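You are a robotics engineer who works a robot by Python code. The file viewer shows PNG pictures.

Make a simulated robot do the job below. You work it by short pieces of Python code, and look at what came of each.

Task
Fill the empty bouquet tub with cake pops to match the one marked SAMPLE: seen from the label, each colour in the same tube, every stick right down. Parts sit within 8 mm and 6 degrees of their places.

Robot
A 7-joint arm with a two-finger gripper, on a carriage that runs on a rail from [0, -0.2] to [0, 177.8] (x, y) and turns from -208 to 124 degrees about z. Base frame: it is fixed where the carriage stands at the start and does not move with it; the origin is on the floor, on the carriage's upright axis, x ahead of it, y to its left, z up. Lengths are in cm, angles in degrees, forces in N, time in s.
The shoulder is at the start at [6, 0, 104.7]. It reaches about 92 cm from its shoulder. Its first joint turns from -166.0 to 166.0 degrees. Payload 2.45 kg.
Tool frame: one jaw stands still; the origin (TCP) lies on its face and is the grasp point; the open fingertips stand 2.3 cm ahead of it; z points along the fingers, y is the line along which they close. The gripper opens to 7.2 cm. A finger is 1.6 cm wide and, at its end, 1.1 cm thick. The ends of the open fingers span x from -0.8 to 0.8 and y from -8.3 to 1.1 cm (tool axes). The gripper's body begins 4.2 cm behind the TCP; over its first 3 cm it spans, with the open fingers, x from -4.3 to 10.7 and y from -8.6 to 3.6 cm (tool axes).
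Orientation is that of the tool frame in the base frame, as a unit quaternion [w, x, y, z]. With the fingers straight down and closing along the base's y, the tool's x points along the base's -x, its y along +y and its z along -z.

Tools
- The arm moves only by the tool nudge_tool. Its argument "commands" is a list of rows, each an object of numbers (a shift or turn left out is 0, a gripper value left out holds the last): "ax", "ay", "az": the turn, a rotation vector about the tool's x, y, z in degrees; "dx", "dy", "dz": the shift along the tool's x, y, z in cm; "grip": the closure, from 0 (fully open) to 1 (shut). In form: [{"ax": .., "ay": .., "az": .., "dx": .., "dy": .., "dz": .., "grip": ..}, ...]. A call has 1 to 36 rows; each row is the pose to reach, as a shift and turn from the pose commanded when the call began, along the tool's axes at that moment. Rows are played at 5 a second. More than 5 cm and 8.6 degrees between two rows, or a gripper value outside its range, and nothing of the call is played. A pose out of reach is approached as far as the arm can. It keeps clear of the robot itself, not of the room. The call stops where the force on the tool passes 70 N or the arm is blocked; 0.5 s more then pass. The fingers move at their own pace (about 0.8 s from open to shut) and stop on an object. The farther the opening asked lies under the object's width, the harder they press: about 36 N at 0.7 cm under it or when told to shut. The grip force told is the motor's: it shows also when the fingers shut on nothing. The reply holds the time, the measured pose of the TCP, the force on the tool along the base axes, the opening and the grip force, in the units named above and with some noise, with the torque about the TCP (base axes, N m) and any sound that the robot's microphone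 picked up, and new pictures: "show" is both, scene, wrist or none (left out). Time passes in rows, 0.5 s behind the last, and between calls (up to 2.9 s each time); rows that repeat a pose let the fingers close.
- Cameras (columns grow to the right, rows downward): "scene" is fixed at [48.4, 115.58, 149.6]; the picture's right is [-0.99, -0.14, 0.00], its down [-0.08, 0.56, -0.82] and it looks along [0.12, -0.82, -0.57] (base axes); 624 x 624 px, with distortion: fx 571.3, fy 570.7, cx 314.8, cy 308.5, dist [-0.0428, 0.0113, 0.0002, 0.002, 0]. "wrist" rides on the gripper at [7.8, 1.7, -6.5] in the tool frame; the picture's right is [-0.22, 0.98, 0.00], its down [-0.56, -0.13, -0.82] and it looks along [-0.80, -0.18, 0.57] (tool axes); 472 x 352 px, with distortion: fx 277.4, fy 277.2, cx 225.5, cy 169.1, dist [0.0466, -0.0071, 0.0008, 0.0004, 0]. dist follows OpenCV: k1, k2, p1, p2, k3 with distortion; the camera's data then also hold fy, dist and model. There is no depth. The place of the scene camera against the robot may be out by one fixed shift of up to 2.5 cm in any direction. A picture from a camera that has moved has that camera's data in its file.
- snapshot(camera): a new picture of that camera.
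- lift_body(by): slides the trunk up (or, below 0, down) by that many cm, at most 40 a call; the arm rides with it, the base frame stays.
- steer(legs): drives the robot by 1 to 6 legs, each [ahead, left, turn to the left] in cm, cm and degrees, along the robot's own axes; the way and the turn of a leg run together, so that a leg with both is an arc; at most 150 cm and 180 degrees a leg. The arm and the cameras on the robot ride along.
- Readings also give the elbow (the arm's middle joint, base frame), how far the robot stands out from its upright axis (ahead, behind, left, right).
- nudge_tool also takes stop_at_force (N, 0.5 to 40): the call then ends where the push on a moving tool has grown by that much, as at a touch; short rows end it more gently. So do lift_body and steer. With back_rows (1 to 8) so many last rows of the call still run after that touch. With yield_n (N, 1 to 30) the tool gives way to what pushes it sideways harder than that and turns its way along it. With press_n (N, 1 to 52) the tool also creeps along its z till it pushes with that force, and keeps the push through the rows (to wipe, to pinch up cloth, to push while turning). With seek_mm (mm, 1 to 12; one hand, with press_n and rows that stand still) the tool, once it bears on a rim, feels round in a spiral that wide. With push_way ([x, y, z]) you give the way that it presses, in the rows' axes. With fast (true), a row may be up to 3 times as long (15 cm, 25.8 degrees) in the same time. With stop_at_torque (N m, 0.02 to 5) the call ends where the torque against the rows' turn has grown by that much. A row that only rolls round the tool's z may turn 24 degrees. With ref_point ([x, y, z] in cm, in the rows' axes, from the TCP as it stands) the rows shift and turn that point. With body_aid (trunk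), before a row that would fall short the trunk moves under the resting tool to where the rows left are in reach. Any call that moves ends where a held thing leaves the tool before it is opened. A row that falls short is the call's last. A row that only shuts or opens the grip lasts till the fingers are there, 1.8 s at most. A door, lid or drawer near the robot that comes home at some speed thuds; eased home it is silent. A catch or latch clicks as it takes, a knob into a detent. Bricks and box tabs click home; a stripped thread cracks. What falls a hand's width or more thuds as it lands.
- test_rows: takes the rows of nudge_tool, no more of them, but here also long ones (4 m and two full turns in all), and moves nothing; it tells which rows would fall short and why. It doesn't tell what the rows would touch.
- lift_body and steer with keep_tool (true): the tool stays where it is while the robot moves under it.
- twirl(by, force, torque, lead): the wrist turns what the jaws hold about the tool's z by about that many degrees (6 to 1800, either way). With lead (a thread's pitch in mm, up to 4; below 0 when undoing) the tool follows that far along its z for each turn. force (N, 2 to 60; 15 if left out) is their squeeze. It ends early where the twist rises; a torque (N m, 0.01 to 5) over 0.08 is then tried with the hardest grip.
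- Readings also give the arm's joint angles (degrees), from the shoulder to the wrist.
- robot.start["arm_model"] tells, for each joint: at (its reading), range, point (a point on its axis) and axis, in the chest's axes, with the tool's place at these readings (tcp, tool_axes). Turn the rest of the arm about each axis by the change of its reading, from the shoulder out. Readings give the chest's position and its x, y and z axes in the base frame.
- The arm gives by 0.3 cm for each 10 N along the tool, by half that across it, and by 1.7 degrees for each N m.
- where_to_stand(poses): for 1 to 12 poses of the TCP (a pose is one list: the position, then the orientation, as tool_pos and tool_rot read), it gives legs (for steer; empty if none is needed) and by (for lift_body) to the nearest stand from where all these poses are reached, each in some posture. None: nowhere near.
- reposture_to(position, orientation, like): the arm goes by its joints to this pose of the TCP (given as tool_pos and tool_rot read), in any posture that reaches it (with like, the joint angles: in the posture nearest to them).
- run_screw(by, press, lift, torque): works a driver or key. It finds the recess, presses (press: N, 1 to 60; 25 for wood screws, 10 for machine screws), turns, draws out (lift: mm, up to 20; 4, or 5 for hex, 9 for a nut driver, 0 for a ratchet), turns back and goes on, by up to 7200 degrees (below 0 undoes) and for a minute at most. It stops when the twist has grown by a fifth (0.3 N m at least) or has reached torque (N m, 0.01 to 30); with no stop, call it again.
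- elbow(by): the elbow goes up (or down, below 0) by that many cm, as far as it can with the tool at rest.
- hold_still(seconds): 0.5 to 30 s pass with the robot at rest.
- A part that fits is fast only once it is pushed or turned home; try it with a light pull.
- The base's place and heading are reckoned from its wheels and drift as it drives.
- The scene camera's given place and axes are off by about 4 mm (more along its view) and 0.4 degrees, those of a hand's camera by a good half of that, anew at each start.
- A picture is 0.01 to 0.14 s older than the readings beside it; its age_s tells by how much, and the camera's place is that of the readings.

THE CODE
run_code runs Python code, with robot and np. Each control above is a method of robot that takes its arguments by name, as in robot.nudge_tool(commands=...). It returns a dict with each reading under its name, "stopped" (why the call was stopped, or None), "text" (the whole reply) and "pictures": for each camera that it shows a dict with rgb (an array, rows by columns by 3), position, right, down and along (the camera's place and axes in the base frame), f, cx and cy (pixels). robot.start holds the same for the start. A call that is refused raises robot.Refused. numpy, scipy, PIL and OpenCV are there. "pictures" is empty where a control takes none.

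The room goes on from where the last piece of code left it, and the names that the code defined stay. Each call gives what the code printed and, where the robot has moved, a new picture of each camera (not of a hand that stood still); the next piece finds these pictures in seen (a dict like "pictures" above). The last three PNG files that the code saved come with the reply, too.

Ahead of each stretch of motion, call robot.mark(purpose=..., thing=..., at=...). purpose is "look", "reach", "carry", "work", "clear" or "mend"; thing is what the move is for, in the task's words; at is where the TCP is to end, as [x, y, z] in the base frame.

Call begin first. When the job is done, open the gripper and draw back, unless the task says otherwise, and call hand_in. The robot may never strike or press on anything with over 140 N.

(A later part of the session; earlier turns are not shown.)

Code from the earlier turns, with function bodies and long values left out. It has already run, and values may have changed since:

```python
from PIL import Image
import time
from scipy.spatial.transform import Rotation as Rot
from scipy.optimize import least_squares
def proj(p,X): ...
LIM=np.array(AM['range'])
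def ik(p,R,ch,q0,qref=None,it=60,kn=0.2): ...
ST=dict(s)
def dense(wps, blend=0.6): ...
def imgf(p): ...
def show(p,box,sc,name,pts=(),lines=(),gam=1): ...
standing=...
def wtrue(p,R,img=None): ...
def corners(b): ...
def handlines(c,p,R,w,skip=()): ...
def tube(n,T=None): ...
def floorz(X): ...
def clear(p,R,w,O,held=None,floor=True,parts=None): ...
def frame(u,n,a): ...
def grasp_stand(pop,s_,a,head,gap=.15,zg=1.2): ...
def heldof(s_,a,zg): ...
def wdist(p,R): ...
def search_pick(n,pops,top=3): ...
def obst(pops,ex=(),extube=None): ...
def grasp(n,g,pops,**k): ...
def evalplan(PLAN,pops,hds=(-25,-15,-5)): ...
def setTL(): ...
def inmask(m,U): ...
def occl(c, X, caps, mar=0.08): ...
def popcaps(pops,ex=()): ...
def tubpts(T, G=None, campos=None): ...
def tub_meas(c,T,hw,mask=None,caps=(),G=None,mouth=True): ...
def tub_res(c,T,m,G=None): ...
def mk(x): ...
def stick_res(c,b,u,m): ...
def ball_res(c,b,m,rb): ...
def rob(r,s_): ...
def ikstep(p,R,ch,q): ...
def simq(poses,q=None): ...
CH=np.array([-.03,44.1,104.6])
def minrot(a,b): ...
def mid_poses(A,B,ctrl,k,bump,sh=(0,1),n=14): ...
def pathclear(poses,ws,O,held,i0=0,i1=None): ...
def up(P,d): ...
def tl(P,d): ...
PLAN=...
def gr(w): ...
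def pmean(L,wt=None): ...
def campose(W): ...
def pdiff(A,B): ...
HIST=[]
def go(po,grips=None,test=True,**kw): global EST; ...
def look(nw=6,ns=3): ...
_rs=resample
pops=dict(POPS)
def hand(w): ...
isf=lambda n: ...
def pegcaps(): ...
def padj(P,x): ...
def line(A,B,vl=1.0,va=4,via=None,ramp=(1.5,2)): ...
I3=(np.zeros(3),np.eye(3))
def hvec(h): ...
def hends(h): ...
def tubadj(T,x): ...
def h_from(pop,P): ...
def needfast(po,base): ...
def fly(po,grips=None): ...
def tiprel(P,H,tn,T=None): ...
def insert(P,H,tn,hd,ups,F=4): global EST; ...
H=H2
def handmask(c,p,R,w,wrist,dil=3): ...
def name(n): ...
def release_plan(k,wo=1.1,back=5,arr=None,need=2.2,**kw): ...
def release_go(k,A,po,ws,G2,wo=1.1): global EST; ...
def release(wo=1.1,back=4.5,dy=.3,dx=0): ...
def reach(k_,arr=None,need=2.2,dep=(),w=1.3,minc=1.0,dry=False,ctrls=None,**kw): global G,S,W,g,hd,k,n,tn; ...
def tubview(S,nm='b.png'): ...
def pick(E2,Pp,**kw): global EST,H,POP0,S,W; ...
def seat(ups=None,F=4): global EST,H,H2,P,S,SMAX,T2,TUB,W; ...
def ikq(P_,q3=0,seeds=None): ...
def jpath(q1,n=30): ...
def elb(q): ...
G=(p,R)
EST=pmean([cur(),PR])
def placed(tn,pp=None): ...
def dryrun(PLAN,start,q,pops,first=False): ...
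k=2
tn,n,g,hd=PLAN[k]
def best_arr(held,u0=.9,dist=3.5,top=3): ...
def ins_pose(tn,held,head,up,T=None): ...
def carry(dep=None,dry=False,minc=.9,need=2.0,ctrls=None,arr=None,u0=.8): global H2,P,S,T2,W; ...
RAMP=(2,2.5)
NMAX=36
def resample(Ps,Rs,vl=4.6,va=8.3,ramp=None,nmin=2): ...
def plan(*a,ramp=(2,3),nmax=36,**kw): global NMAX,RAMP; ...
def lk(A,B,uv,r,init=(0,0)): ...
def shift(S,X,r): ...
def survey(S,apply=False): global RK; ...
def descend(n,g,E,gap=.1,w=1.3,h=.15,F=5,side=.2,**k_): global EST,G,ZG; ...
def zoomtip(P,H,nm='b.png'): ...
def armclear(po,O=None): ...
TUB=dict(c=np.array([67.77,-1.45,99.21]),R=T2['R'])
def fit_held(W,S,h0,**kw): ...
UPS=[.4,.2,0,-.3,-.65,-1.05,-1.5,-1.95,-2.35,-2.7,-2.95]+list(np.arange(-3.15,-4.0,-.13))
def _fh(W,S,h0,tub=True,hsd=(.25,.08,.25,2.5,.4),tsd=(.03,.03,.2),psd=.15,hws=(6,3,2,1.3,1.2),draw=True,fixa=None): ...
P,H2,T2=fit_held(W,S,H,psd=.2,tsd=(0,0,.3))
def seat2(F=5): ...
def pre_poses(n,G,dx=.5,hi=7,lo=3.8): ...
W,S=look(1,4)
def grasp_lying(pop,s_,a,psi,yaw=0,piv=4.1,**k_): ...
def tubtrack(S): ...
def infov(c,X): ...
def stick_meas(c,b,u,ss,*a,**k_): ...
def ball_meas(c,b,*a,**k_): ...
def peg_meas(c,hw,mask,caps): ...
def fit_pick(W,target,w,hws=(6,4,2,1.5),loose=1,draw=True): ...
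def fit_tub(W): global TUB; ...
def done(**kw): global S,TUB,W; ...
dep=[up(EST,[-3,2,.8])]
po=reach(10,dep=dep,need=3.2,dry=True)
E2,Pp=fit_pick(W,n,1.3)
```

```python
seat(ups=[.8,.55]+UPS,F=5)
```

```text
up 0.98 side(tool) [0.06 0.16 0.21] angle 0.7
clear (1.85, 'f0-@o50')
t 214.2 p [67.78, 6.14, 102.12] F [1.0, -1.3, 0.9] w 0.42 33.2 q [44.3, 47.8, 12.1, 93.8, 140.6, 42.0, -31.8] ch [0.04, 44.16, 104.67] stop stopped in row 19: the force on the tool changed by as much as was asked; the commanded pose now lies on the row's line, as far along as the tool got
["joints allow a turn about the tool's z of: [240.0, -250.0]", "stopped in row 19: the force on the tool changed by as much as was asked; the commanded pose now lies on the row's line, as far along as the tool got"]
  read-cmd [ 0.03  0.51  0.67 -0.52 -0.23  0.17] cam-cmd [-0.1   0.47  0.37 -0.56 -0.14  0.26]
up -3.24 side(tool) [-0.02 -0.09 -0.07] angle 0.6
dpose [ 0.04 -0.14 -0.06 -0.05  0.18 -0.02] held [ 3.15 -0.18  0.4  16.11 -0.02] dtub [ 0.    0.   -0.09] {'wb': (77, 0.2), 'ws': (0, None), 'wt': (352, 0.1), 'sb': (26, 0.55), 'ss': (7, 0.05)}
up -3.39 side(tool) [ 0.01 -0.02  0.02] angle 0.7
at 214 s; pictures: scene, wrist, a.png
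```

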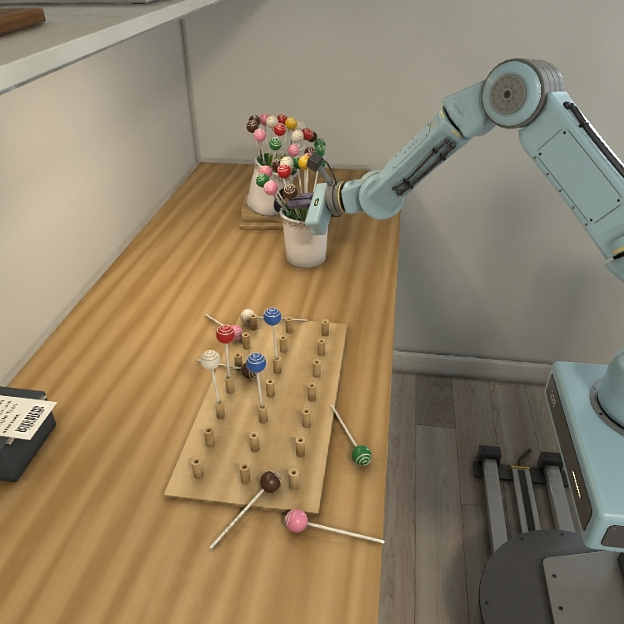

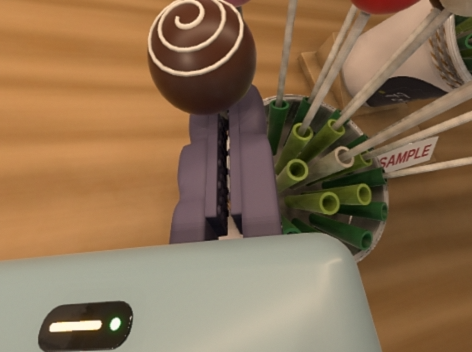

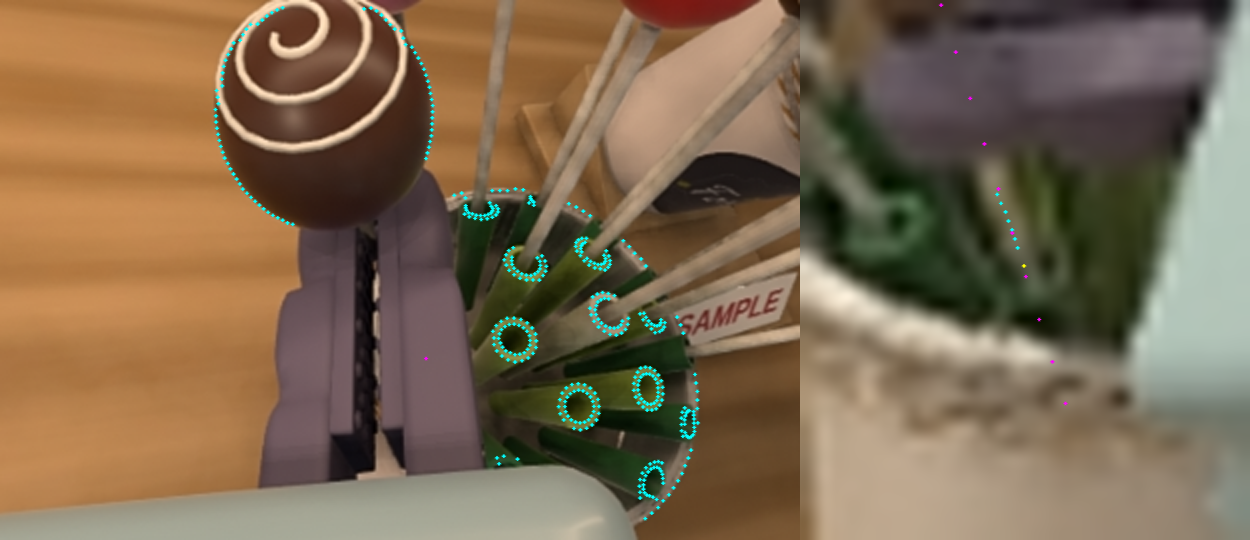

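```python
done()
PLAN[11:]=[('i95','whiteS',(4.2,28,-65),-3),('i215','white1',(3.6,8,-6),-5),('o110','brown4',(3.2,15,0),0),('i155','redS3',(4.2,30,-90),0),('o230','brown1',(5.7,12,0),-3),('o200','pink2',(3.4,20,0),-3),('o140','pink1',(3.3,20,0),0),('o170','green2',(3.4,20,0),0)]
dryrun(PLAN[11:],EST,ST['joint angles'],pops)
```

```text
release clear (2.51, 'f0-@o50_s')
t 215.9 p [63.47, 6.94, 103.34] F [-0.4, 0.4, 0.2] w 1.1 0.1 q [46.7, 42.6, 11.6, 102.7, 138.2, 46.5, -32.4] ch [0.05, 44.15, 104.67] stop None
["joints allow a turn about the tool's z of: [250.0, -240.0]"]
  read-cmd [-0.07  0.01  0.12  0.58 -0.08  0.02] cam-cmd [-0.06 -0.11 -0.05  0.52  0.14  0.14]
rack 8 [ 0.01 -0.12] 0.49
blue1 [ 0.18 -0.17] 0.05; redS3 [-0.06 -0.17] 0.04; whiteS [0.11 0.04] 0.01; blue2 [ 0.14 -0.21] 0.04; white1 [ 0.15 -0.01] 0.07; pink1 [-0.01 -0.13] 0.06; brown1 [ 0.07 -0.09] 0.07; green2 [0.01 0.  ] 0.02; brown4 [-0.08 -0.13] 0.03; pink2 [0.01 0.02] 0.00
tub (array([-0.16,  0.3 ]), 0.04395301267504692) sample (array([-0.06,  0.28]), 0.2570662796497345)
tub [-0.16  0.3 ] 0.04395301267504692 [67.65 -1.44 99.21]
fit_tub [-0.1  -0.1  -0.07  0.05  0.11 -0.04  0.    0.    0.09] 463 0.1 [67.65 -1.43 99.21] -0.82
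== i95 whiteS (4.2, 28, -65) -3 pick (2.8, 'body-blue2') wd 64.7 zg 1.20
plan [0, 2, -0.7] 0 [0, 0, 10] clear (1.43, 'm0-whiteS', 18) rows 19 q [-32.  62. -16.  69. 147. -77. 141.] mar 15 dq 19 e 0.01 min q6 -79
plan [0, 0, -1] 0 [-6, 0, 11] clear (1.48, 'held-peg24', 0) rows 17 q [ 68.  52.  47.  85. 112.   4.   9.] mar 19 dq 16 e 0.01 min q6 -74
   ins (1.59, 'f1-@C') (1.34, 'f1-@C_s') wd 59.3 q6min 4 [ 69.  48.  40.  92. 113.  14.   5.]
== i215 white1 (3.6, 8, -6) -5 pick (0.67, 'm2-peg20') wd 69.2 zg 1.48
plan [0, 0, 0] 0 [0, 0, 0] clear (1.56, 'f0-@i95', 1) rows 12 q [ 33.  73.  53.  47. 162. -95.  20.] mar -0 dq 16 e 0.01 min q6 -98
plan [0, 0, 0] 0 [-5, 0, 6] clear (2.09, 'm0-@C', 20) rows 16 q [ 86.  83.  83.  82. 100.  10.   2.] mar 2 dq 12 e 0.01 min q6 -94
   ins (1.63, 'm0-@C') (1.82, 'm0-@C_s') wd 60.2 q6min 10 [ 91.  85.  79.  90. 103.  17.  -7.]
== o110 brown4 (3.2, 15, 0) 0 pick (0.95, 'm2-peg16') wd 60.7 zg 1.57
plan [0, 1.6, 0] -1 [-5, 0, 6] clear (2.35, 'f0-@i215', 0) rows 32 q [ -7.  52.  25.  83. -36.  53. -35.] mar 29 dq 15 e 0.01 min q6 10
plan [0, 0.8, 0] 1 [-5, 0, 6] clear (2.14, 'held-tubeo110', 20) rows 30 q [ 86.  91.  95. 100.  36. -23.  38.] mar 27 dq 7 e 0.01 min q6 -24
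   ins (1.58, 'f0-@i95') (1.93, 'f0-@i95_s') wd 53.4 q6min -23 [ 92.  94.  93. 103.  34. -19.  35.]
== i155 redS3 (4.2, 30, -90) 0 pick (1.82, 'ft-blue2') wd 69.0 zg 1.20
plan [0, 2, -0.7] -1 [-6, 0, 11] clear (1.57, 'm0-redS3', 19) rows 36 q [-19.  69.  -4.  49. -85. 106. -92.] mar 24 dq 13 e 0.01 min q6 -19
plan [0, 2, -0.7] 1 [-6, 0, 11] clear (1.47, 'held-peg23', 0) rows 36 q [75. 54. 48. 86. 83. 21. 30.] mar 49 dq 12 e 0.01 min q6 21
   ins (1.32, 'm0-@i95') (1.41, 'f1-@i215_s') wd 58.9 q6min 20 [80. 56. 50. 92. 88. 22. 20.]
== o230 brown1 (5.7, 12, 0) -3 pick (0.88, 'm2-peg22') wd 69.4 zg 2.01
plan [0, 0.8, 0] 0 [-8, 0, 3] clear (1.28, 'm0-@i155', 0) rows 23 q [  5.  63.   9.  52. -30.  74.   1.] mar 44 dq 10 e 0.00 min q6 22
plan [0, 1.6, 0] 0 [-8, 0, 3] clear (-0.56, 'held-blue1', 2) rows 27 q [77. 68. 45. 77. 91. 49. 31.] mar 48 dq 10 e 0.01 min q6 45
   ins (1.64, 'f0-tubeo230') (1.34, 'm0-@i215_s') wd 61.9 q6min 49 [81. 70. 45. 85. 92. 52. 21.]
== o200 pink2 (3.4, 20, 0) -3 pick (3.09, 'cam-peg16') wd 58.5 zg 1.53
plan [0, 0.8, 0] 0 [0, 0, 3] clear (3.03, 'f0-tub', 1) rows 20 q [-34.  51. -15.  84.   1.  70. 177.] mar -5 dq 16 e 0.01 min q6 19
plan [0, 2, -0.7] 0 [0, 0, 0] clear (1.87, 'held-tubeo170', 19) rows 22 q [77. 59. 37. 89. 96. 61. 13.] mar -6 dq 13 e 0.01 min q6 42
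   ins (1.56, 'f0-@o230') (1.89, 'f0-@o230_s') wd 58.1 q6min 61 [79. 62. 36. 93. 95. 65.  6.]
== o140 pink1 (3.3, 20, 0) 0 pick (2.0, 'm2-peg20') wd 70.8 zg 1.62
plan [0, 1.6, 0] 0 [-3, 0, 3] clear (1.5, 'f0-@o200', 0) rows 23 q [  5.  66.  -8.  48. -17.  68.  16.] mar 46 dq 7 e 0.00 min q6 47
plan [0, 2, -0.7] 0 [-8, 0, 3] clear (2.14, 'held-tubeo140', 20) rows 21 q [ 72.  52.  35. 101. 102.  60. -24.] mar 41 dq 12 e 0.01 min q6 53
   ins (1.59, 'f0-@i155') (1.94, 'f0-@i155_s') wd 53.3 q6min 60 [ 76.  56.  34. 102.  98.  63. -27.]
== o170 green2 (3.4, 20, 0) 0 pick (5.45, 'f1-peg04') wd 46.1 zg 1.40
plan [0, 2, -0.7] 0 [0, 0, 0] clear (1.58, 'f0-@o140', 0) rows 20 q [-56.  47. -46. 115.  22.  33.  48.] mar 18 dq 24 e 0.01 min q6 8
plan [0, 0, -2.5] 0 [-5, 0, 6] clear (1.94, 'm0-@o140', 19) rows 23 q [ 43.  52. -15.  95.  99. 104.  -5.] mar 19 dq 10 e 0.00 min q6 23
   ins (1.57, 'm1-@o140') (1.55, 'f2-@o200') wd 55.8 q6min 103 [ 46.  56. -14.  96.  95. 109. -11.]
at 216 s; pictures: scene, wrist
```

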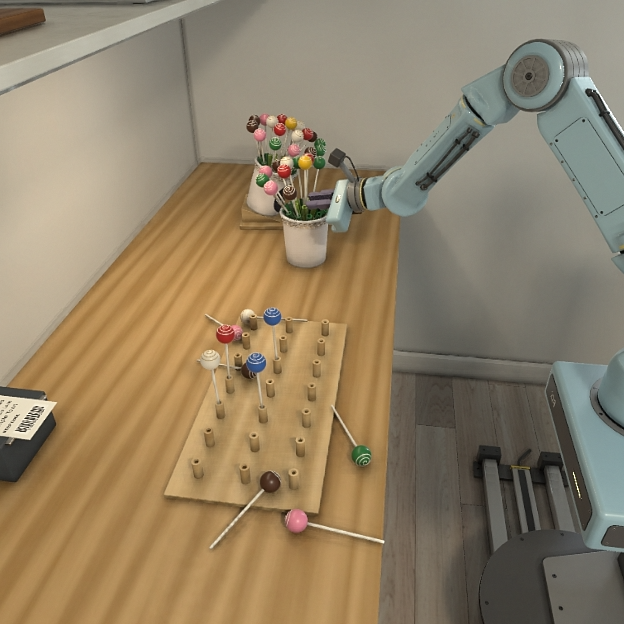

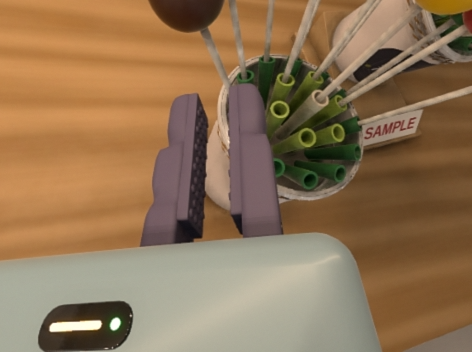

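```python
def ikb(P_,q3,seed):
    q=np.array(seed,float);q[2]=q3;q,e=ik(*P_,CH,q,it=50)
    for j in range(8):
        qr=q.copy();qr[2]=q3;q,e=ik(*P_,CH,q,qr,20,.6)
    return q if e<.05 else None
O=obst(pops)
for hh in(-55,-70):
  p,R,zg=grasp('whiteS',(4.2,28,hh),pops);print(hh,clear(p,R,1.3,obst(pops,['whiteS'])))
  for back,u_ in((6,0),(6,5),(6,9)):
    for q3 in(-20,0,15):
        PR=up(tl((p,R),[0,0,-back]),[0,0,u_]);q1=ikb(PR,q3,[-25,55,0,75,120,-80,141])
        if q1 is None:continue
        L=jpath(q1,25);cl=[clear(*x,1.3,O) for x in L];print('  ',back,u_,q1.round(),min(cl[1:]),int(np.argmin([c[0] for c in cl[1:]])),'minz',min(x[0][2] for x in L).round(1))
```

```text
-55 (2.08, 'body-blue2')
   6 0 [-37.  56. -20.  81. 138. -63. 139.] (-2.3, 'ft-blue1') 13 minz 89.8
   6 0 [-26.  55.   0.  81. 128. -76. 149.] (-2.24, 'ft-blue2') 17 minz 90.1
   6 0 [-18.  56.  15.  81. 123. -87. 154.] (-2.31, 'ft-blue2') 17 minz 89.9
   6 5 [-37.  52. -20.  80. 140. -66. 134.] (-2.27, 'body-redS3') 14 minz 92.9
   6 5 [-26.  50.   0.  80. 131. -78. 144.] (-2.33, 'motor-blue1') 13 minz 93.2
   6 5 [-18.  51.  15.  80. 126. -88. 150.] (-2.05, 'motor-blue1') 12 minz 93.0
   6 9 [-37.  49. -20.  79. 143. -69. 131.] (-1.33, 'm1-redS3') 17 minz 95.2
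   6 9 [-26.  47.   0.  79. 133. -80. 140.] (-1.71, 'm1-redS3') 17 minz 95.5
   6 9 [-18.  48.  15.  79. 128. -90. 146.] (-1.57, 'm1-redS3') 16 minz 95.2
-70 (3.17, 'body-blue2')
   6 0 [-35.  64. -20.  62. 159. -85. 140.] (-2.89, 'body-whiteS') 19 minz 89.6
   6 0 [-26.  63.  -0.  62. 147. -96. 150.] (-2.68, 'body-redS3') 16 minz 89.9
   6 0 [ -20.   64.   15.   62.  140. -105.  158.] (-2.78, 'body-whiteS') 18 minz 89.7
   6 5 [-35.  60. -20.  61. 160. -88. 137.] (-2.19, 'f2-redS3') 18 minz 92.5
   6 5 [-26.  59.  -0.  61. 149. -99. 148.] (-1.79, 'f2-redS3') 18 minz 92.7
   6 5 [ -20.   60.   15.   61.  142. -108.  155.] (-2.2, 'body-redS3') 15 minz 92.6
   6 9 [-35.  57. -20.  60. 161. -92. 135.] (-0.36, 'f0-redS3') 19 minz 94.6
   6 9 [ -26.   56.   -0.   60.  150. -101.  145.] (-0.8, 'f1-redS3') 18 minz 94.9
   6 9 [ -20.   57.   15.   60.  144. -110.  152.] (-1.62, 'f0-redS3') 18 minz 94.7
at 216 s; pictures: none, as the robot has not moved
```

```python
def plan2(start,dep,arr,O,w,held=None,q=None,need=2.2,want=None,bumps=None,top=4,ramp=(2,3),nmax=36,ks=(0,1,-1),verbose=True):
    global RAMP,NMAX
    A=dep[-1] if dep else start;B=arr[0];cands=[];need=min(need,clear(*A,w,O,held)[0]-.15,clear(*B,w,O,held)[0]-.15)
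    bumps=bumps or([0,0,0],[0,0,3],[-3,0,3],[0,0,6],[-5,0,6],[0,0,10],[-8,0,3],[-6,0,11])
    for cy in(-1.2,-.5,0,.6,1.4):
      for cz in(-2.5,-1,0,.7):
        ctrl=np.array([0,cy,cz])
        for sh in((0,1),(0,.65),(.35,1)):
          for k in ks:
            mp,tw=mid_poses(A,B,ctrl,k,bumps[min(2,len(bumps)-1)],sh)
            if tw>np.radians(330):continue
            Q,e=simq(_rs(*dense([start]+dep[:-1]+mp+arr[1:],0),4.6,8.3,(.5,.5)),q);mar=np.minimum(Q[1:]-LIM[:,0],LIM[:,1]-Q[1:]).min();dq=np.abs(np.diff(Q,axis=0))
            cands.append((len(Q)+max(0,12-mar)*1.5+e*20+np.maximum(0,dq.max(1)-16).sum()*.25+abs(Q[-1,2])*.15+(want(Q) if want else 0),ctrl,k,sh))
    cands.sort(key=lambda x:x[0]);res_=[]
    for cost,ctrl,k,sh in cands[:top]:
        if res_ and cost>min(r[0] for r in res_)+.5:break
        for bump in bumps:
            mp,tw=mid_poses(A,B,ctrl,k,bump,sh,n=20);c=pathclear(mp,[w]*len(mp),O,held)
            res_.append((cost+np.linalg.norm(bump)*.25+max(0,need-c[0])*30,ctrl,k,sh,bump,c,mp))
            if c[0]>=need:break
    _,ctrl,k,sh,bump,c,mp=min(res_,key=lambda x:x[0]);RAMP,NMAX=ramp,nmax
    po=resample(*dense([start]+dep[:-1]+(mp if dep else mp[1:])+arr[1:],.35));RAMP,NMAX=(2,2.5),36;Q,e=simq(po,q)
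    if verbose:print('plan2',ctrl,k,sh,bump,'clear',c,'rows',len(po),'q',Q[-1].round(),'mar %.0f dq %.0f e %.2f min q6 %.0f'%(np.minimum(Q-LIM[:,0],LIM[:,1]-Q).min(),np.abs(np.diff(Q,axis=0)).max(),e,Q[:,5].min()))
    return po,Q[-1]
t0=time.time()
for hh in(-55,-65):
    g_=(4.2,28,hh);p,R,zg=grasp('whiteS',g_,pops);G2=(p,R);held=heldof(4.2,28,1.2)
    arr=[up(tl(G2,[0,0,-8]),[0,0,6]),tl(G2,[0,-.1,-6]),tl(G2,[0,0,-3.2])]
    po,q=plan2(EST,[up(EST,[-2,3,1.5])],arr,obst(pops),1.3,need=2.8);q=simq(line(po[-1],G2),q)[0][-1]
    pp={k_:v for k_,v in pops.items() if k_!='whiteS'}
    po,q=plan2(G2,[up(G2,[0,0,4]),up(G2,[0,1,12])],[up(ins_pose('i95',held,0,1),[-1,1.5,3.5]),ins_pose('i95',held,0,1)],obst(pp),.4,held,q,want=lambda Q:max(0,25-Q[-1,5])*.6)
print(time.time()-t0)
```

```text
plan2 [ 0.   1.4 -2.5] 0 (0, 0.65) [0, 0, 0] clear (3.38, 'f0-blue2', 18) rows 22 q [-51.  68. -52.  80. 169. -44. 111.] mar -6 dq 17 e 0.01 min q6 -50
plan2 [ 0.  -1.2 -1. ] 0 (0, 1) [-5, 0, 6] clear (2.88, 'held-@o80', 19) rows 18 q [46. 44.  7. 83. 89. 32. 37.] mar -4 dq 19 e 0.01 min q6 -49
plan2 [ 0.   1.4 -2.5] 0 (0, 0.65) [0, 0, 0] clear (3.5, 'm0-whiteS', 17) rows 23 q [-45.  69. -45.  69. 172. -63. 121.] mar -10 dq 15 e 0.01 min q6 -70
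plan2 [ 0.  -1.2 -1. ] 0 (0.35, 1) [-5, 0, 6] clear (2.91, 'held-redS3', 2) rows 19 q [58. 46. 28. 83. 84. 19. 38.] mar -8 dq 18 e 0.01 min q6 -67
31.189854860305786
at 216 s; pictures: none, as the robot has not moved
```

```python
marpen=lambda Q:max(0,8-np.minimum(Q[1:]-LIM[:,0],LIM[:,1]-Q[1:]).min())*8
for ks,hh in(((0,),-58),((-1,),-58),((-1,),-70)):
    g_=(4.2,28,hh);p,R,zg=grasp('whiteS',g_,pops);G2=(p,R);held=heldof(4.2,28,1.2);print(ks,hh)
    arr=[up(tl(G2,[0,0,-8]),[0,0,6]),tl(G2,[0,-.1,-6]),tl(G2,[0,0,-3.2])]
    po,q=plan2(EST,[up(EST,[-2,3,1.5])],arr,obst(pops),1.3,need=2.8,ks=ks,want=marpen);q=simq(line(po[-1],G2),q)[0][-1]
    po,q=plan2(G2,[up(G2,[0,0,4]),up(G2,[0,1,12])],[up(ins_pose('i95',held,0,1),[-1,1.5,3.5]),ins_pose('i95',held,0,1)],obst(pp),.4,held,q,want=lambda Q:max(0,25-Q[-1,5])*.6+marpen(Q))
```

```text
(0,) -58
plan2 [ 0.   1.4 -2.5] 0 (0, 0.65) [0, 0, 0] clear (3.43, 'f0-blue2', 18) rows 22 q [-49.  68. -50.  77. 169. -50. 115.] mar -7 dq 17 e 0.01 min q6 -56
plan2 [ 0.  -1.2 -1. ] 0 (0.35, 1) [-5, 0, 6] clear (2.9, 'held-redS3', 2) rows 19 q [58. 46. 29. 83. 84. 19. 39.] mar -5 dq 18 e 0.01 min q6 -55
(-1,) -58
plan2 [ 0.   1.4 -2.5] -1 (0, 0.65) [0, 0, 0] clear (3.43, 'f0-blue2', 18) rows 36 q [  -1.   66.   44.   77.  115. -113. -196.] mar -27 dq 21 e 0.06 min q6 -117
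plan2 [ 0.  -0.5 -2.5] 1 (0, 0.65) [-5, 0, 6] clear (2.23, 'held-@o80', 18) rows 36 q [60. 47. 32. 83. 82. 16. 40.] mar -32 dq 16 e 0.01 min q6 -114
(-1,) -70
plan2 [ 0.   1.4 -1. ] -1 (0, 0.65) [0, 0, 0] clear (3.31, 'm0-whiteS', 17) rows 36 q [ -50.   80.  -67.   63.  -15.   70. -111.] mar 25 dq 14 e 0.01 min q6 5
plan2 [0.  1.4 0. ] 1 (0, 1) [-5, 0, 6] clear (2.84, 'held-@o80', 17) rows 36 q [ 34.  44. -12.  83.  93.  43.  37.] mar 37 dq 12 e 0.01 min q6 6
at 216 s; pictures: none, as the robot has not moved
```

```python
def scan(start,deps,arr,O,w,held,q,ctrls,shs,bumps,want=None,show_=5,ks=(0,)):
    out=[]
    for dep in deps:
        A=dep[-1] if dep else start
        for ctrl in ctrls:
            for sh in shs:
              for k_ in ks:
                for bump in bumps:
                    mp,tw=mid_poses(A,arr[0],np.array(ctrl,float),k_,bump,sh,n=20);po=resample(*dense([start]+dep[:-1]+(mp if dep else mp[1:])+arr[1:],.35));Q,e=simq(po,q)
                    mar=np.minimum(Q[1:]-LIM[:,0],LIM[:,1]-Q[1:]).min();dq=np.abs(np.diff(Q,axis=0)).max()
                    out.append([len(po)+max(0,12-mar)*3+e*20+max(0,dq-16)*.7+abs(Q[-1,2])*.1+(want(Q) if want else 0),len(dep),ctrl,sh,bump,round(mar),round(dq),Q[-1].round(),po])
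    out.sort(key=lambda x:x[0])
    for o in out[:show_]:o.append(pathclear(o[8],[w]*len(o[8]),O,held,0,-2));print(round(o[0],1),o[1:8],len(o[8]),o[-1])
    return out[:show_]
t0=time.time();g_=(4.2,28,-60);p,R,zg=grasp('whiteS',g_,pops);G2=(p,R)
arr=[up(tl(G2,[0,0,-8]),[0,0,6]),tl(G2,[0,-.1,-6]),tl(G2,[0,0,-3.2])]
out=scan(EST,[[],[up(EST,[-1,3,3])]],arr,obst(pops),1.3,None,None,[(0,y,z) for y in(.6,1.4,2.2,3.5) for z in(-2,-1,-.4,.3)],[(0,1),(.15,1),(0,.85)],[(0,0,4),(0,0,9)],show_=8);print(time.time()-t0)
```

```text
21.9 [0, (0, 2.2, -2), (0, 1), (0, 0, 4), 24, 18, array([-27.,  59.,  -5.,  75., 134., -77., 146.])] 20 (1.81, 'f0-@o80', 1)
22.0 [1, (0, 2.2, -2), (0, 1), (0, 0, 4), 22, 18, array([-28.,  59.,  -8.,  75., 136., -75., 145.])] 20 (2.34, 'f0-@o80', 0)
22.7 [1, (0, 2.2, -1), (0, 1), (0, 0, 4), 21, 18, array([-30.,  59., -11.,  75., 138., -73., 143.])] 20 (2.33, 'f0-@o80', 0)
23.6 [0, (0, 2.2, -1), (0, 1), (0, 0, 4), 24, 20, array([-28.,  59.,  -7.,  75., 135., -76., 145.])] 20 (1.8, 'f0-@o80', 0)
23.9 [1, (0, 2.2, -2), (0, 0.85), (0, 0, 4), 24, 18, array([-25.,  59.,  -1.,  75., 132., -79., 148.])] 22 (2.32, 'f0-@o80', 0)
24.7 [0, (0, 2.2, -2), (0, 0.85), (0, 0, 4), 22, 21, array([-23.,  59.,   3.,  75., 131., -82., 149.])] 21 (1.77, 'f0-@o80', 1)
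25.2 [0, (0, 2.2, -2), (0, 1), (0, 0, 9), 21, 23, array([-21.,  59.,   5.,  75., 130., -83., 150.])] 20 (1.83, 'f0-@o80', 0)
25.8 [1, (0, 2.2, -2), (0, 1), (0, 0, 9), 19, 24, array([-23.,  59.,   3.,  75., 131., -82., 150.])] 20 (2.34, 'f0-@o80', 0)
8.775633335113525
at 216 s; pictures: none, as the robot has not moved
```

```python
PLAN[11]=('i95','whiteS',g_,0)
out=scan(EST,[[up(EST,[-2,2.5,2.5])],[up(EST,[-1,3,3])]],arr,obst(pops),1.3,None,None,[(0,2.2,-2),(0,2.6,-2)],[(0,1)],[(0,0,4),(0,0,6)],show_=3)
po=out[0][8];O=obst(pops);print([clear(*x,1.3,O)[0] for x in po],armclear(po));print(simq(po)[0][::2].round())
def reach_po(k_,po,w=1.3):
    global k,tn,n,g,hd,G,W,S
    k=k_;tn,n,g,hd=PLAN[k];p,R,zg=grasp(n,g,pops);G=(p,R)
    robot.mark(purpose='reach',thing=name(n),at=p.round(1).tolist());fly(po,[gr(w)]*len(po));W,S=look()
assert out[0][-1][0]>2 and out[0][5]>15
reach_po(11,po);E2,Pp=fit_pick(W,n,1.3)
```

```text
22.0 [1, (0, 2.2, -2), (0, 1), (0, 0, 4), 22, 18, array([-28.,  59.,  -8.,  75., 136., -75., 145.])] 20 (2.34, 'f0-@o80', 0)
22.4 [1, (0, 2.2, -2), (0, 1), (0, 0, 4), 25, 19, array([-26.,  59.,  -4.,  75., 134., -77., 146.])] 20 (2.58, 'f0-whiteS', 17)
23.2 [1, (0, 2.2, -2), (0, 1), (0, 0, 6), 21, 20, array([-26.,  59.,  -3.,  75., 133., -78., 147.])] 20 (2.34, 'f0-@o80', 0)
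[2.34, 3.86, 4.82, 6.68, 9.39, 12.91, 13.48, 10.55, 8.66, 7.45, 7.39, 7.09, 5.82, 4.89, 4.66, 5.03, 4.75, 2.59, 1.56, 1.31] (10.6, 'brown4')
[[ 47.  43.  12. 103. 138.  46. -32.]
 [ 46.  36.  13. 107. 140.  41. -28.]
 [ 55.  35.  31. 105. 127.  15.  -0.]
 [ 65.  41.  59. 101. 129. -16.  18.]
 [ 53.  38.  55. 100. 141. -27.  33.]
 [ 30.  32.  38.  99. 141. -30.  59.]
 [  2.  32.  16.  96. 134. -38.  94.]
 [-16.  38.   5.  90. 133. -55. 119.]
 [-27.  46.  -3.  80. 138. -74. 135.]
 [-30.  56.  -7.  75. 139. -78. 144.]
 [-28.  59.  -8.  75. 136. -75. 145.]]
t 220.6 p [70.97, 56.17, 94.79] F [0.7, -0.3, 0.0] w 1.28 0.0 q [-24.2, 58.4, -0.1, 74.3, 132.6, -80.3, 147.9] ch [0.04, 44.16, 104.68] stop None
["joints allow a turn about the tool's z of: [50.0, -360.0]"]
  read-cmd [-0.03  0.29  0.44  0.03  0.08 -0.29] cam-cmd [-0.12  0.19  0.11  0.16  0.33 -0.19]
dpose [-0.14 -0.08 -0.02  0.04  0.08  0.04] pegs 65 0.23
whiteS [-0.03  0.03 -0.   -0.   -0.   -0.  ] n 38 0 med 0.07 None
at 221 s; pictures: scene, wrist, a.png
```

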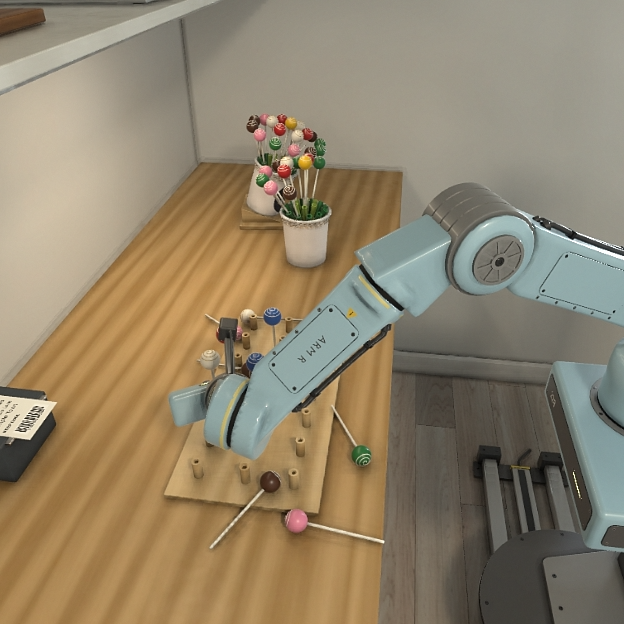

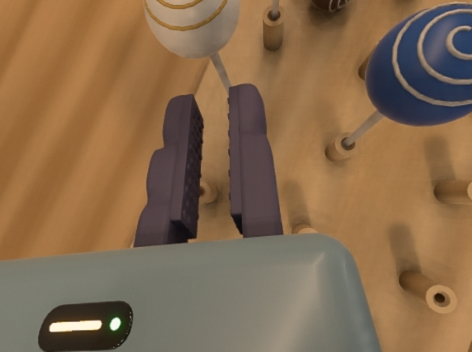

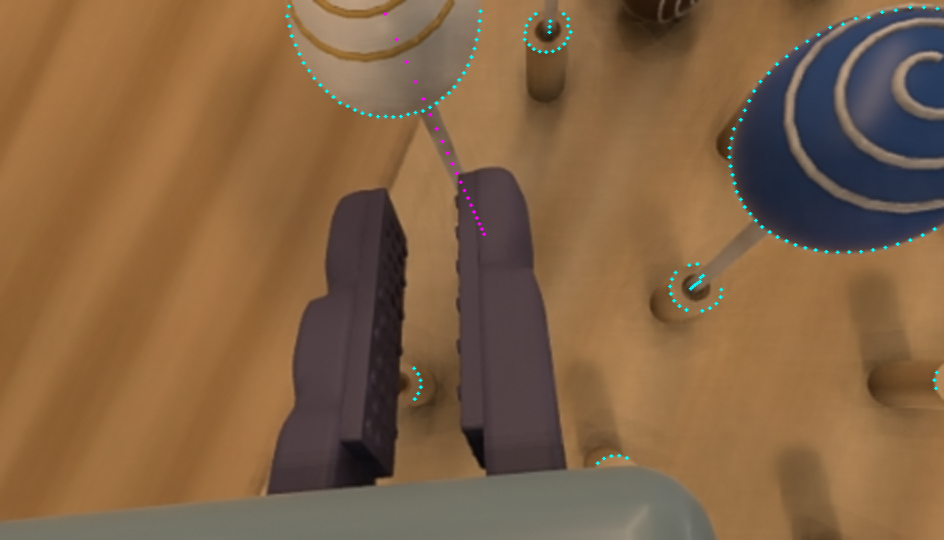

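```python
pick(E2,Pp,gap=-.05,side=.25)
def carry_scan(deps,ctrls,shs,bumps,u0=1.1,arr=None,q6=25,ks=(0,)):
    held=hends(H);O=obst(pops);F=np.array(ST['wrist_force'])*[1,1,0];rel=F*.04 if np.linalg.norm(F)>1.5 else 0*F
    pre=[up(EST,rel+[0,0,z]) for z in((.6,2.0,3.9) if n in standing else(.9,2.9))];A=pre[-1];q=simq(pre)[0][-1]
    global RAMP,NMAX
    RAMP,NMAX=(1.2,3),36-len(pre)
    out=scan(A,[[up(A,d) for d in dep] for dep in deps],arr or best_arr(held,u0),O,.42,held,q,ctrls,shs,bumps,want=lambda Q:max(0,q6-Q[-1,5])*.6,show_=6,ks=ks);RAMP,NMAX=(2,2.5),36
    return pre,out
def carry_po(po):
    global W,S,P,H2,T2
    robot.mark(purpose='carry',thing=name(n),at=ins_pose(tn,hends(H),hd,-3.3)[0].round(1).tolist())
    fly(po);W,S=look();P,H2,T2=fit_held(W,S,H,psd=.2,tsd=(.05,.05,.2));print(tiprel(P,H2,tn,T2))
if n not in pops:
    pre,out=carry_scan([[[0,.5,11.5]]],[(0,y,z) for y in(-2.2,-1.2,-.5,0,.6) for z in(-2,-1,-.4,.3)],[(0,1),(.15,1),(0,.85)],[(-3,0,3),(-6,0,5)])
```

```text
zg 1.20 d [ 0.09  0.32 -3.4 ] others (2.58, 'body-blue2') own (-0.06, 'f0-whiteS_s')
t 223.2 p [72.68, 53.53, 92.81] F [-1.6, 0.1, 0.3] w 0.41 33.2 q [-22.1, 61.1, -0.9, 72.1, 130.2, -77.8, 146.9] ch [0.02, 44.16, 104.68] stop None
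["joints allow a turn about the tool's z of: [50.0, -340.0]"]
  read-cmd [ 0.19 -0.02  0.02 -0.18 -0.25 -0.16] cam-cmd [ 0.13 -0.01 -0.09 -0.18 -0.06 -0.12]
h0 [ 3.71 -0.16 -0.77 28.    0.  ]
dpose [0. 0. 0. 0. 0. 0.] held [ 3.74 -0.14 -0.78 28.    0.  ] dtub [0. 0. 0.] {'wb': (73, 0.17), 'ws': (0, None)}
arr [-0.27  0.45  0.85] [(2.03, 'f1-@C'), (2.57, 'f1-@C'), (3.32, 'f0-@C'), (3.36, 'held-@o80')] end (1.66, 'f1-@C')
18.0 [1, (0, -0.5, -1), (0.15, 1), (-6, 0, 5), 27, 14, array([47., 44.,  9., 83., 89., 31., 37.])] 17 (2.83, 'held-@o80', 13)
19.1 [1, (0, -2.2, -2), (0.15, 1), (-6, 0, 5), 28, 14, array([47., 44., 10., 83., 89., 30., 37.])] 18 (3.08, 'm0-@o80', 15)
19.7 [1, (0, -0.5, -2), (0, 0.85), (-3, 0, 3), 27, 18, array([49., 44., 13., 83., 88., 28., 37.])] 17 (1.59, 'held-@o80', 13)
21.6 [1, (0, -0.5, -1), (0, 1), (-6, 0, 5), 28, 21, array([46., 43.,  7., 83., 90., 32., 37.])] 17 (2.78, 'held-@o80', 13)
23.4 [1, (0, 0, -1), (0, 0.85), (-3, 0, 3), 28, 19, array([ 34.,  44., -13.,  83.,  93.,  44.,  37.])] 17 (1.67, 'held-@o80', 13)
23.4 [1, (0, -1.2, -2), (0, 0.85), (-6, 0, 5), 27, 22, array([36., 44., -9., 83., 92., 41., 37.])] 18 (2.38, 'held-@o80', 14)
at 223 s; pictures: scene, wrist, a.png
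```

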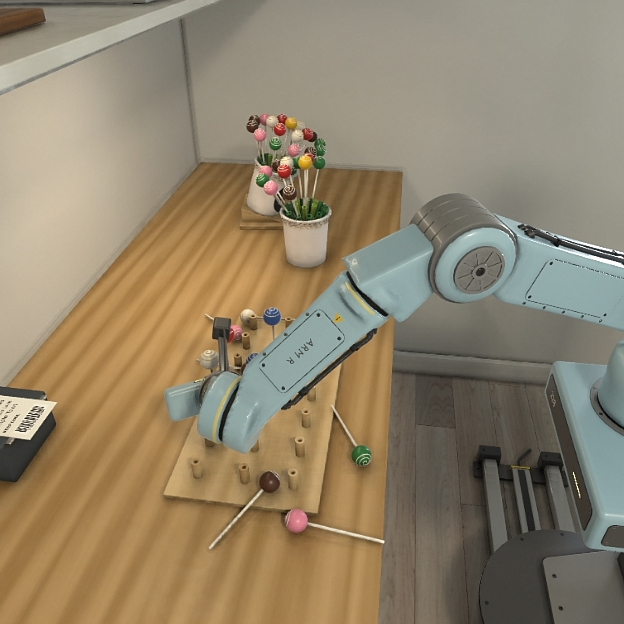

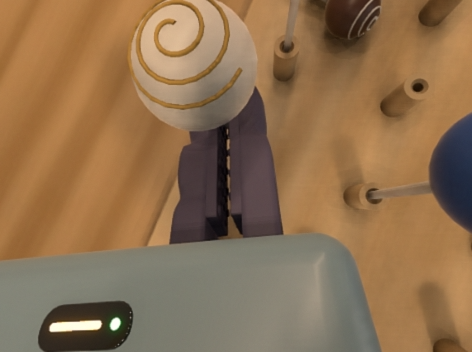

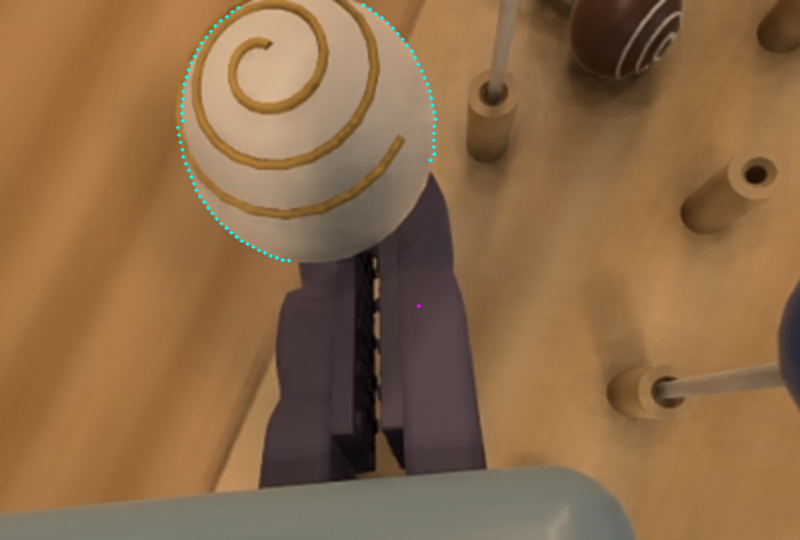

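```python
po=pre+out[0][8];print(np.array([p for p,R in po])[::2].T,[clear(*x,.42,obst(pops),hends(H))[0] for x in po])
carry_po(po)
```

```text
[[ 72.53  72.53  72.53  70.05  66.36  63.73  62.48  62.78  64.41  66.04]
 [ 53.54  53.54  53.85  49.79  41.98  33.54  24.67  15.77   7.61   3.43]
 [ 93.37  96.67 103.77 109.89 112.32 113.83 114.15 113.17 111.14 107.81]] [0.08, 0.05, 0.94, 3.5, 4.84, 5.36, 4.75, 6.45, 6.15, 7.76, 10.72, 14.29, 27.27, 12.42, 8.36, 4.78, 2.89, 3.02, 1.36, 0.64]
t 227.6 p [66.59, 3.06, 107.15] F [-0.8, -0.5, -0.4] w 0.37 33.1 q [47.3, 44.1, 9.7, 83.0, 89.5, 30.4, 36.7] ch [0.05, 44.15, 104.66] stop None
["joints allow a turn about the tool's z of: [130.0, -210.0]"]
  read-cmd [ 0.35 -0.03 -0.03  0.37 -0.33 -0.21] cam-cmd [ 0.32 -0.12 -0.1   0.12 -0.19 -0.12]
dpose [ 0.11 -0.1  -0.17 -0.09  0.24 -0.07] held [ 3.63 -0.13 -0.76 27.27  0.  ] dtub [ 0.    0.   -0.05] {'wb': (68, 0.49), 'ws': (0, None), 'wt': (254, 0.11), 'sb': (35, 0.15), 'ss': (3, 0.0)}
up 0.74 side(tool) [0.06 0.1  0.11] angle 0.8
at 228 s; pictures: scene, wrist, a.png
```

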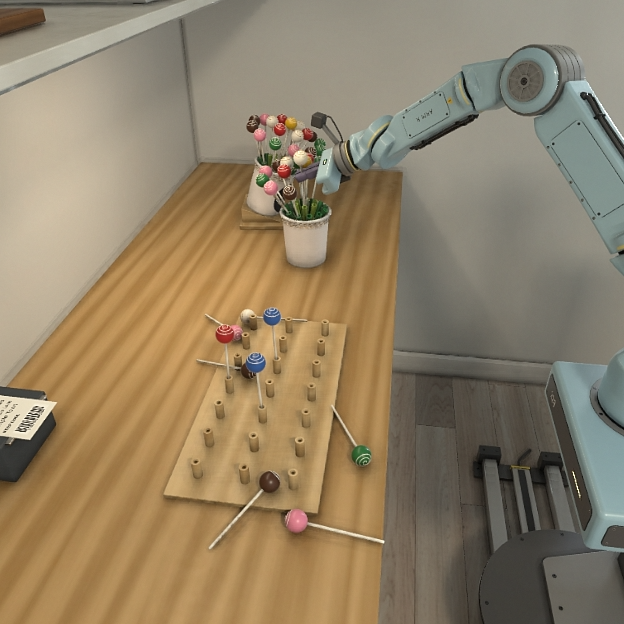

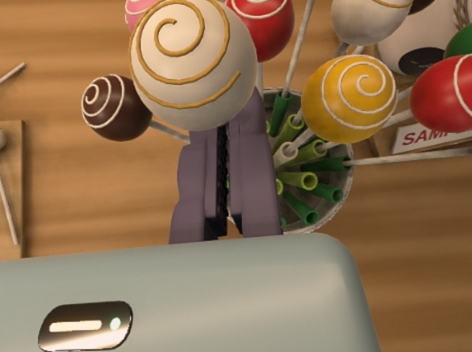

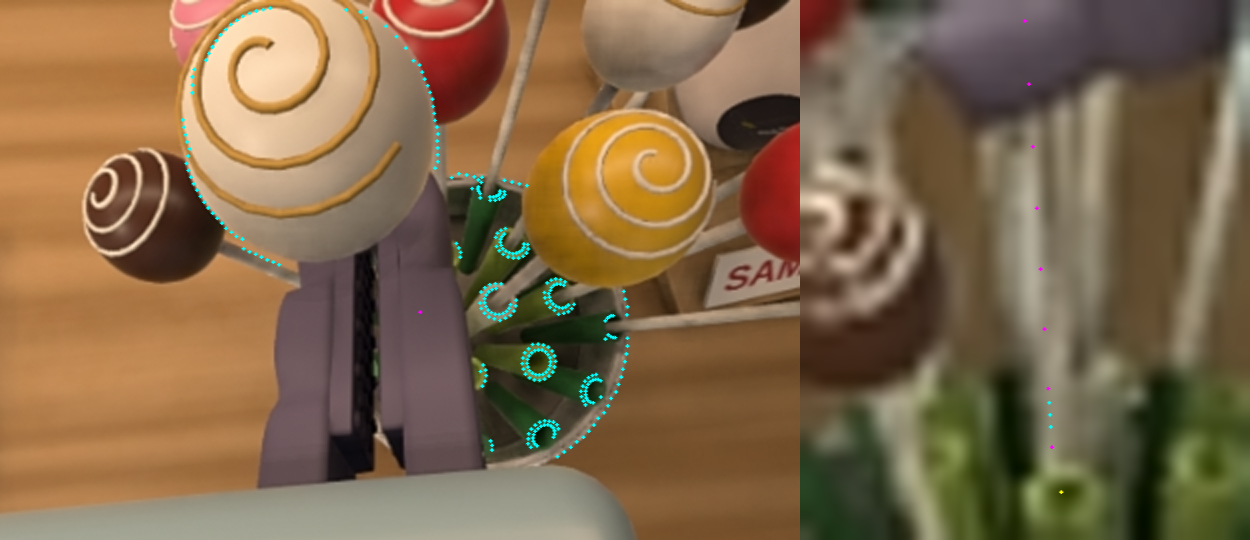

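```python
P,H2,T2=fit_held(W,S,H+[0,0,0,.2,0],psd=.2,hsd=(.02,.02,.02,.5,.2),tsd=(0,0,.2),draw=False);print(tiprel(P,H2,tn,T2))
def zoomdiff(P,H,ref,nm='b.png'):
    b,t=[P[0]+P[1]@v for v in hends(H)];u0=proj(S,t*.8+b*.2)[0].astype(int);bx=(u0[0]-14,u0[1]-18,u0[0]+14,u0[1]+16)
    A=imgf(S);B=imgf(ref);gn=np.median(A[240:280,200:270]/B[240:280,200:270],axis=(0,1));D=dict(rgb=np.clip(128+2.5*(A-B*gn),0,255).astype(np.uint8));pts=[proj(S,np.linspace(b,t,24)),proj(S,tube(tn)[0])]
    Image.fromarray(np.hstack([show(S,bx,20,None,pts),show(D,bx,20,None,pts)])).save(nm)
SBG=None
for i,(a_,b_,c_,st_) in enumerate(HIST[-3:]):print(st_['clock'])
zoomtip(P,H2)
```

```text
dpose [ 0.09 -0.1  -0.23 -0.21  0.12 -0.  ] held [ 3.74 -0.14 -0.77 27.85  0.01] dtub [ 0.    0.   -0.03] {'wb': (73, 0.23), 'ws': (0, None), 'wt': (256, 0.1), 'sb': (37, 0.15), 'ss': (2, 0.73)}
up 0.79 side(tool) [0.14 0.09 0.26] angle 0.1
220.6
223.2
227.6
at 228 s; pictures: b.png
```

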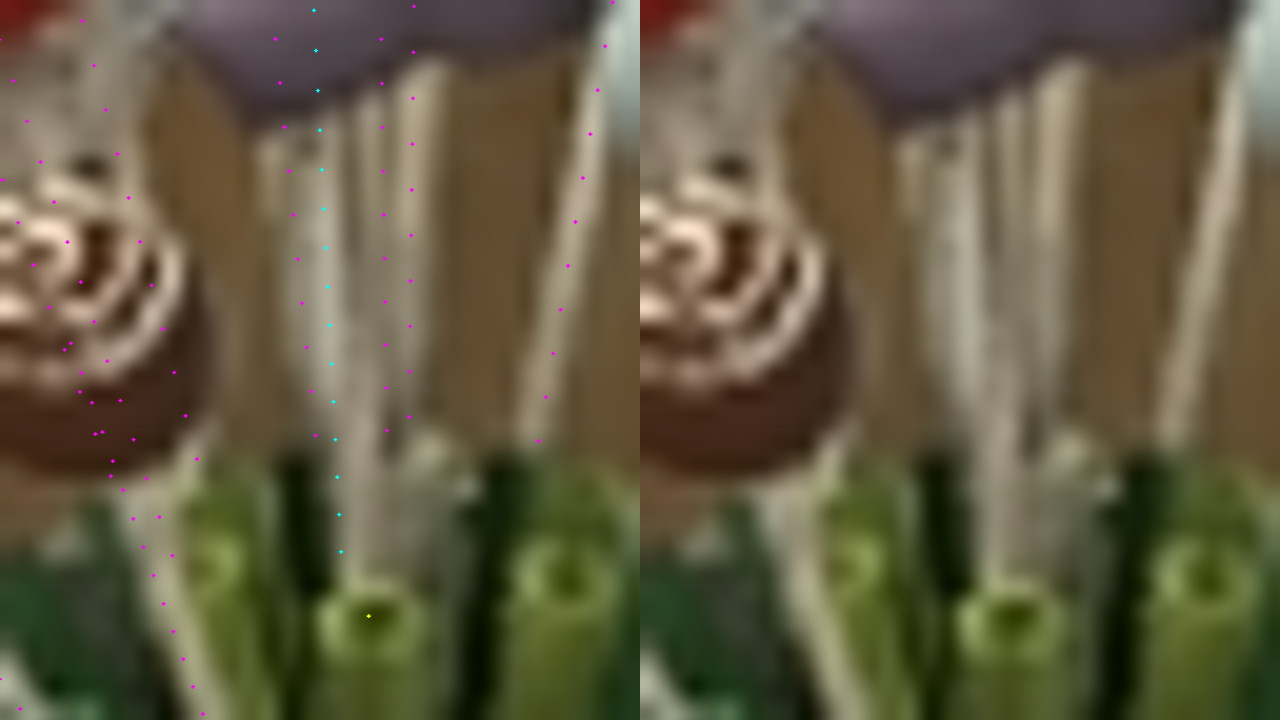

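```python
H2[3]=27.25
seat(ups=[.65]+UPS,F=5)
```

```text
up 0.79 side(tool) [0.08 0.09 0.15] angle 0.7
clear (1.52, 'f1-@C_s')
t 231.8 p [66.21, 2.07, 103.07] F [0.7, 0.0, 0.2] w 0.4 33.1 q [48.5, 48.0, 10.1, 83.3, 95.2, 32.7, 27.2] ch [0.04, 44.16, 104.65] stop stopped in row 18: the force on the tool changed by as much as was asked; the commanded pose now lies on the row's line, as far along as the tool got
["joints allow a turn about the tool's z of: [220.0, -200.0]", "stopped in row 18: the force on the tool changed by as much as was asked; the commanded pose now lies on the row's line, as far along as the tool got"]
  read-cmd [-0.16  0.19  0.78  0.43 -0.05  0.24] cam-cmd [ 0.02  0.21  0.69  0.24 -0.05  0.29]
up -3.16 side(tool) [-0.02 -0.07 -0.04] angle 0.3
dpose [ 0.01 -0.11 -0.08 -0.03  0.22 -0.09] held [ 3.63 -0.11 -0.7  27.76  0.  ] dtub [ 0.    0.   -0.02] {'wb': (74, 0.36), 'ws': (0, None), 'wt': (277, 0.11), 'sb': (40, 0.15), 'ss': (6, 0.06)}
up -3.40 side(tool) [0.02 0.05 0.03] angle 0.5
at 232 s; pictures: scene, wrist, a.png
```

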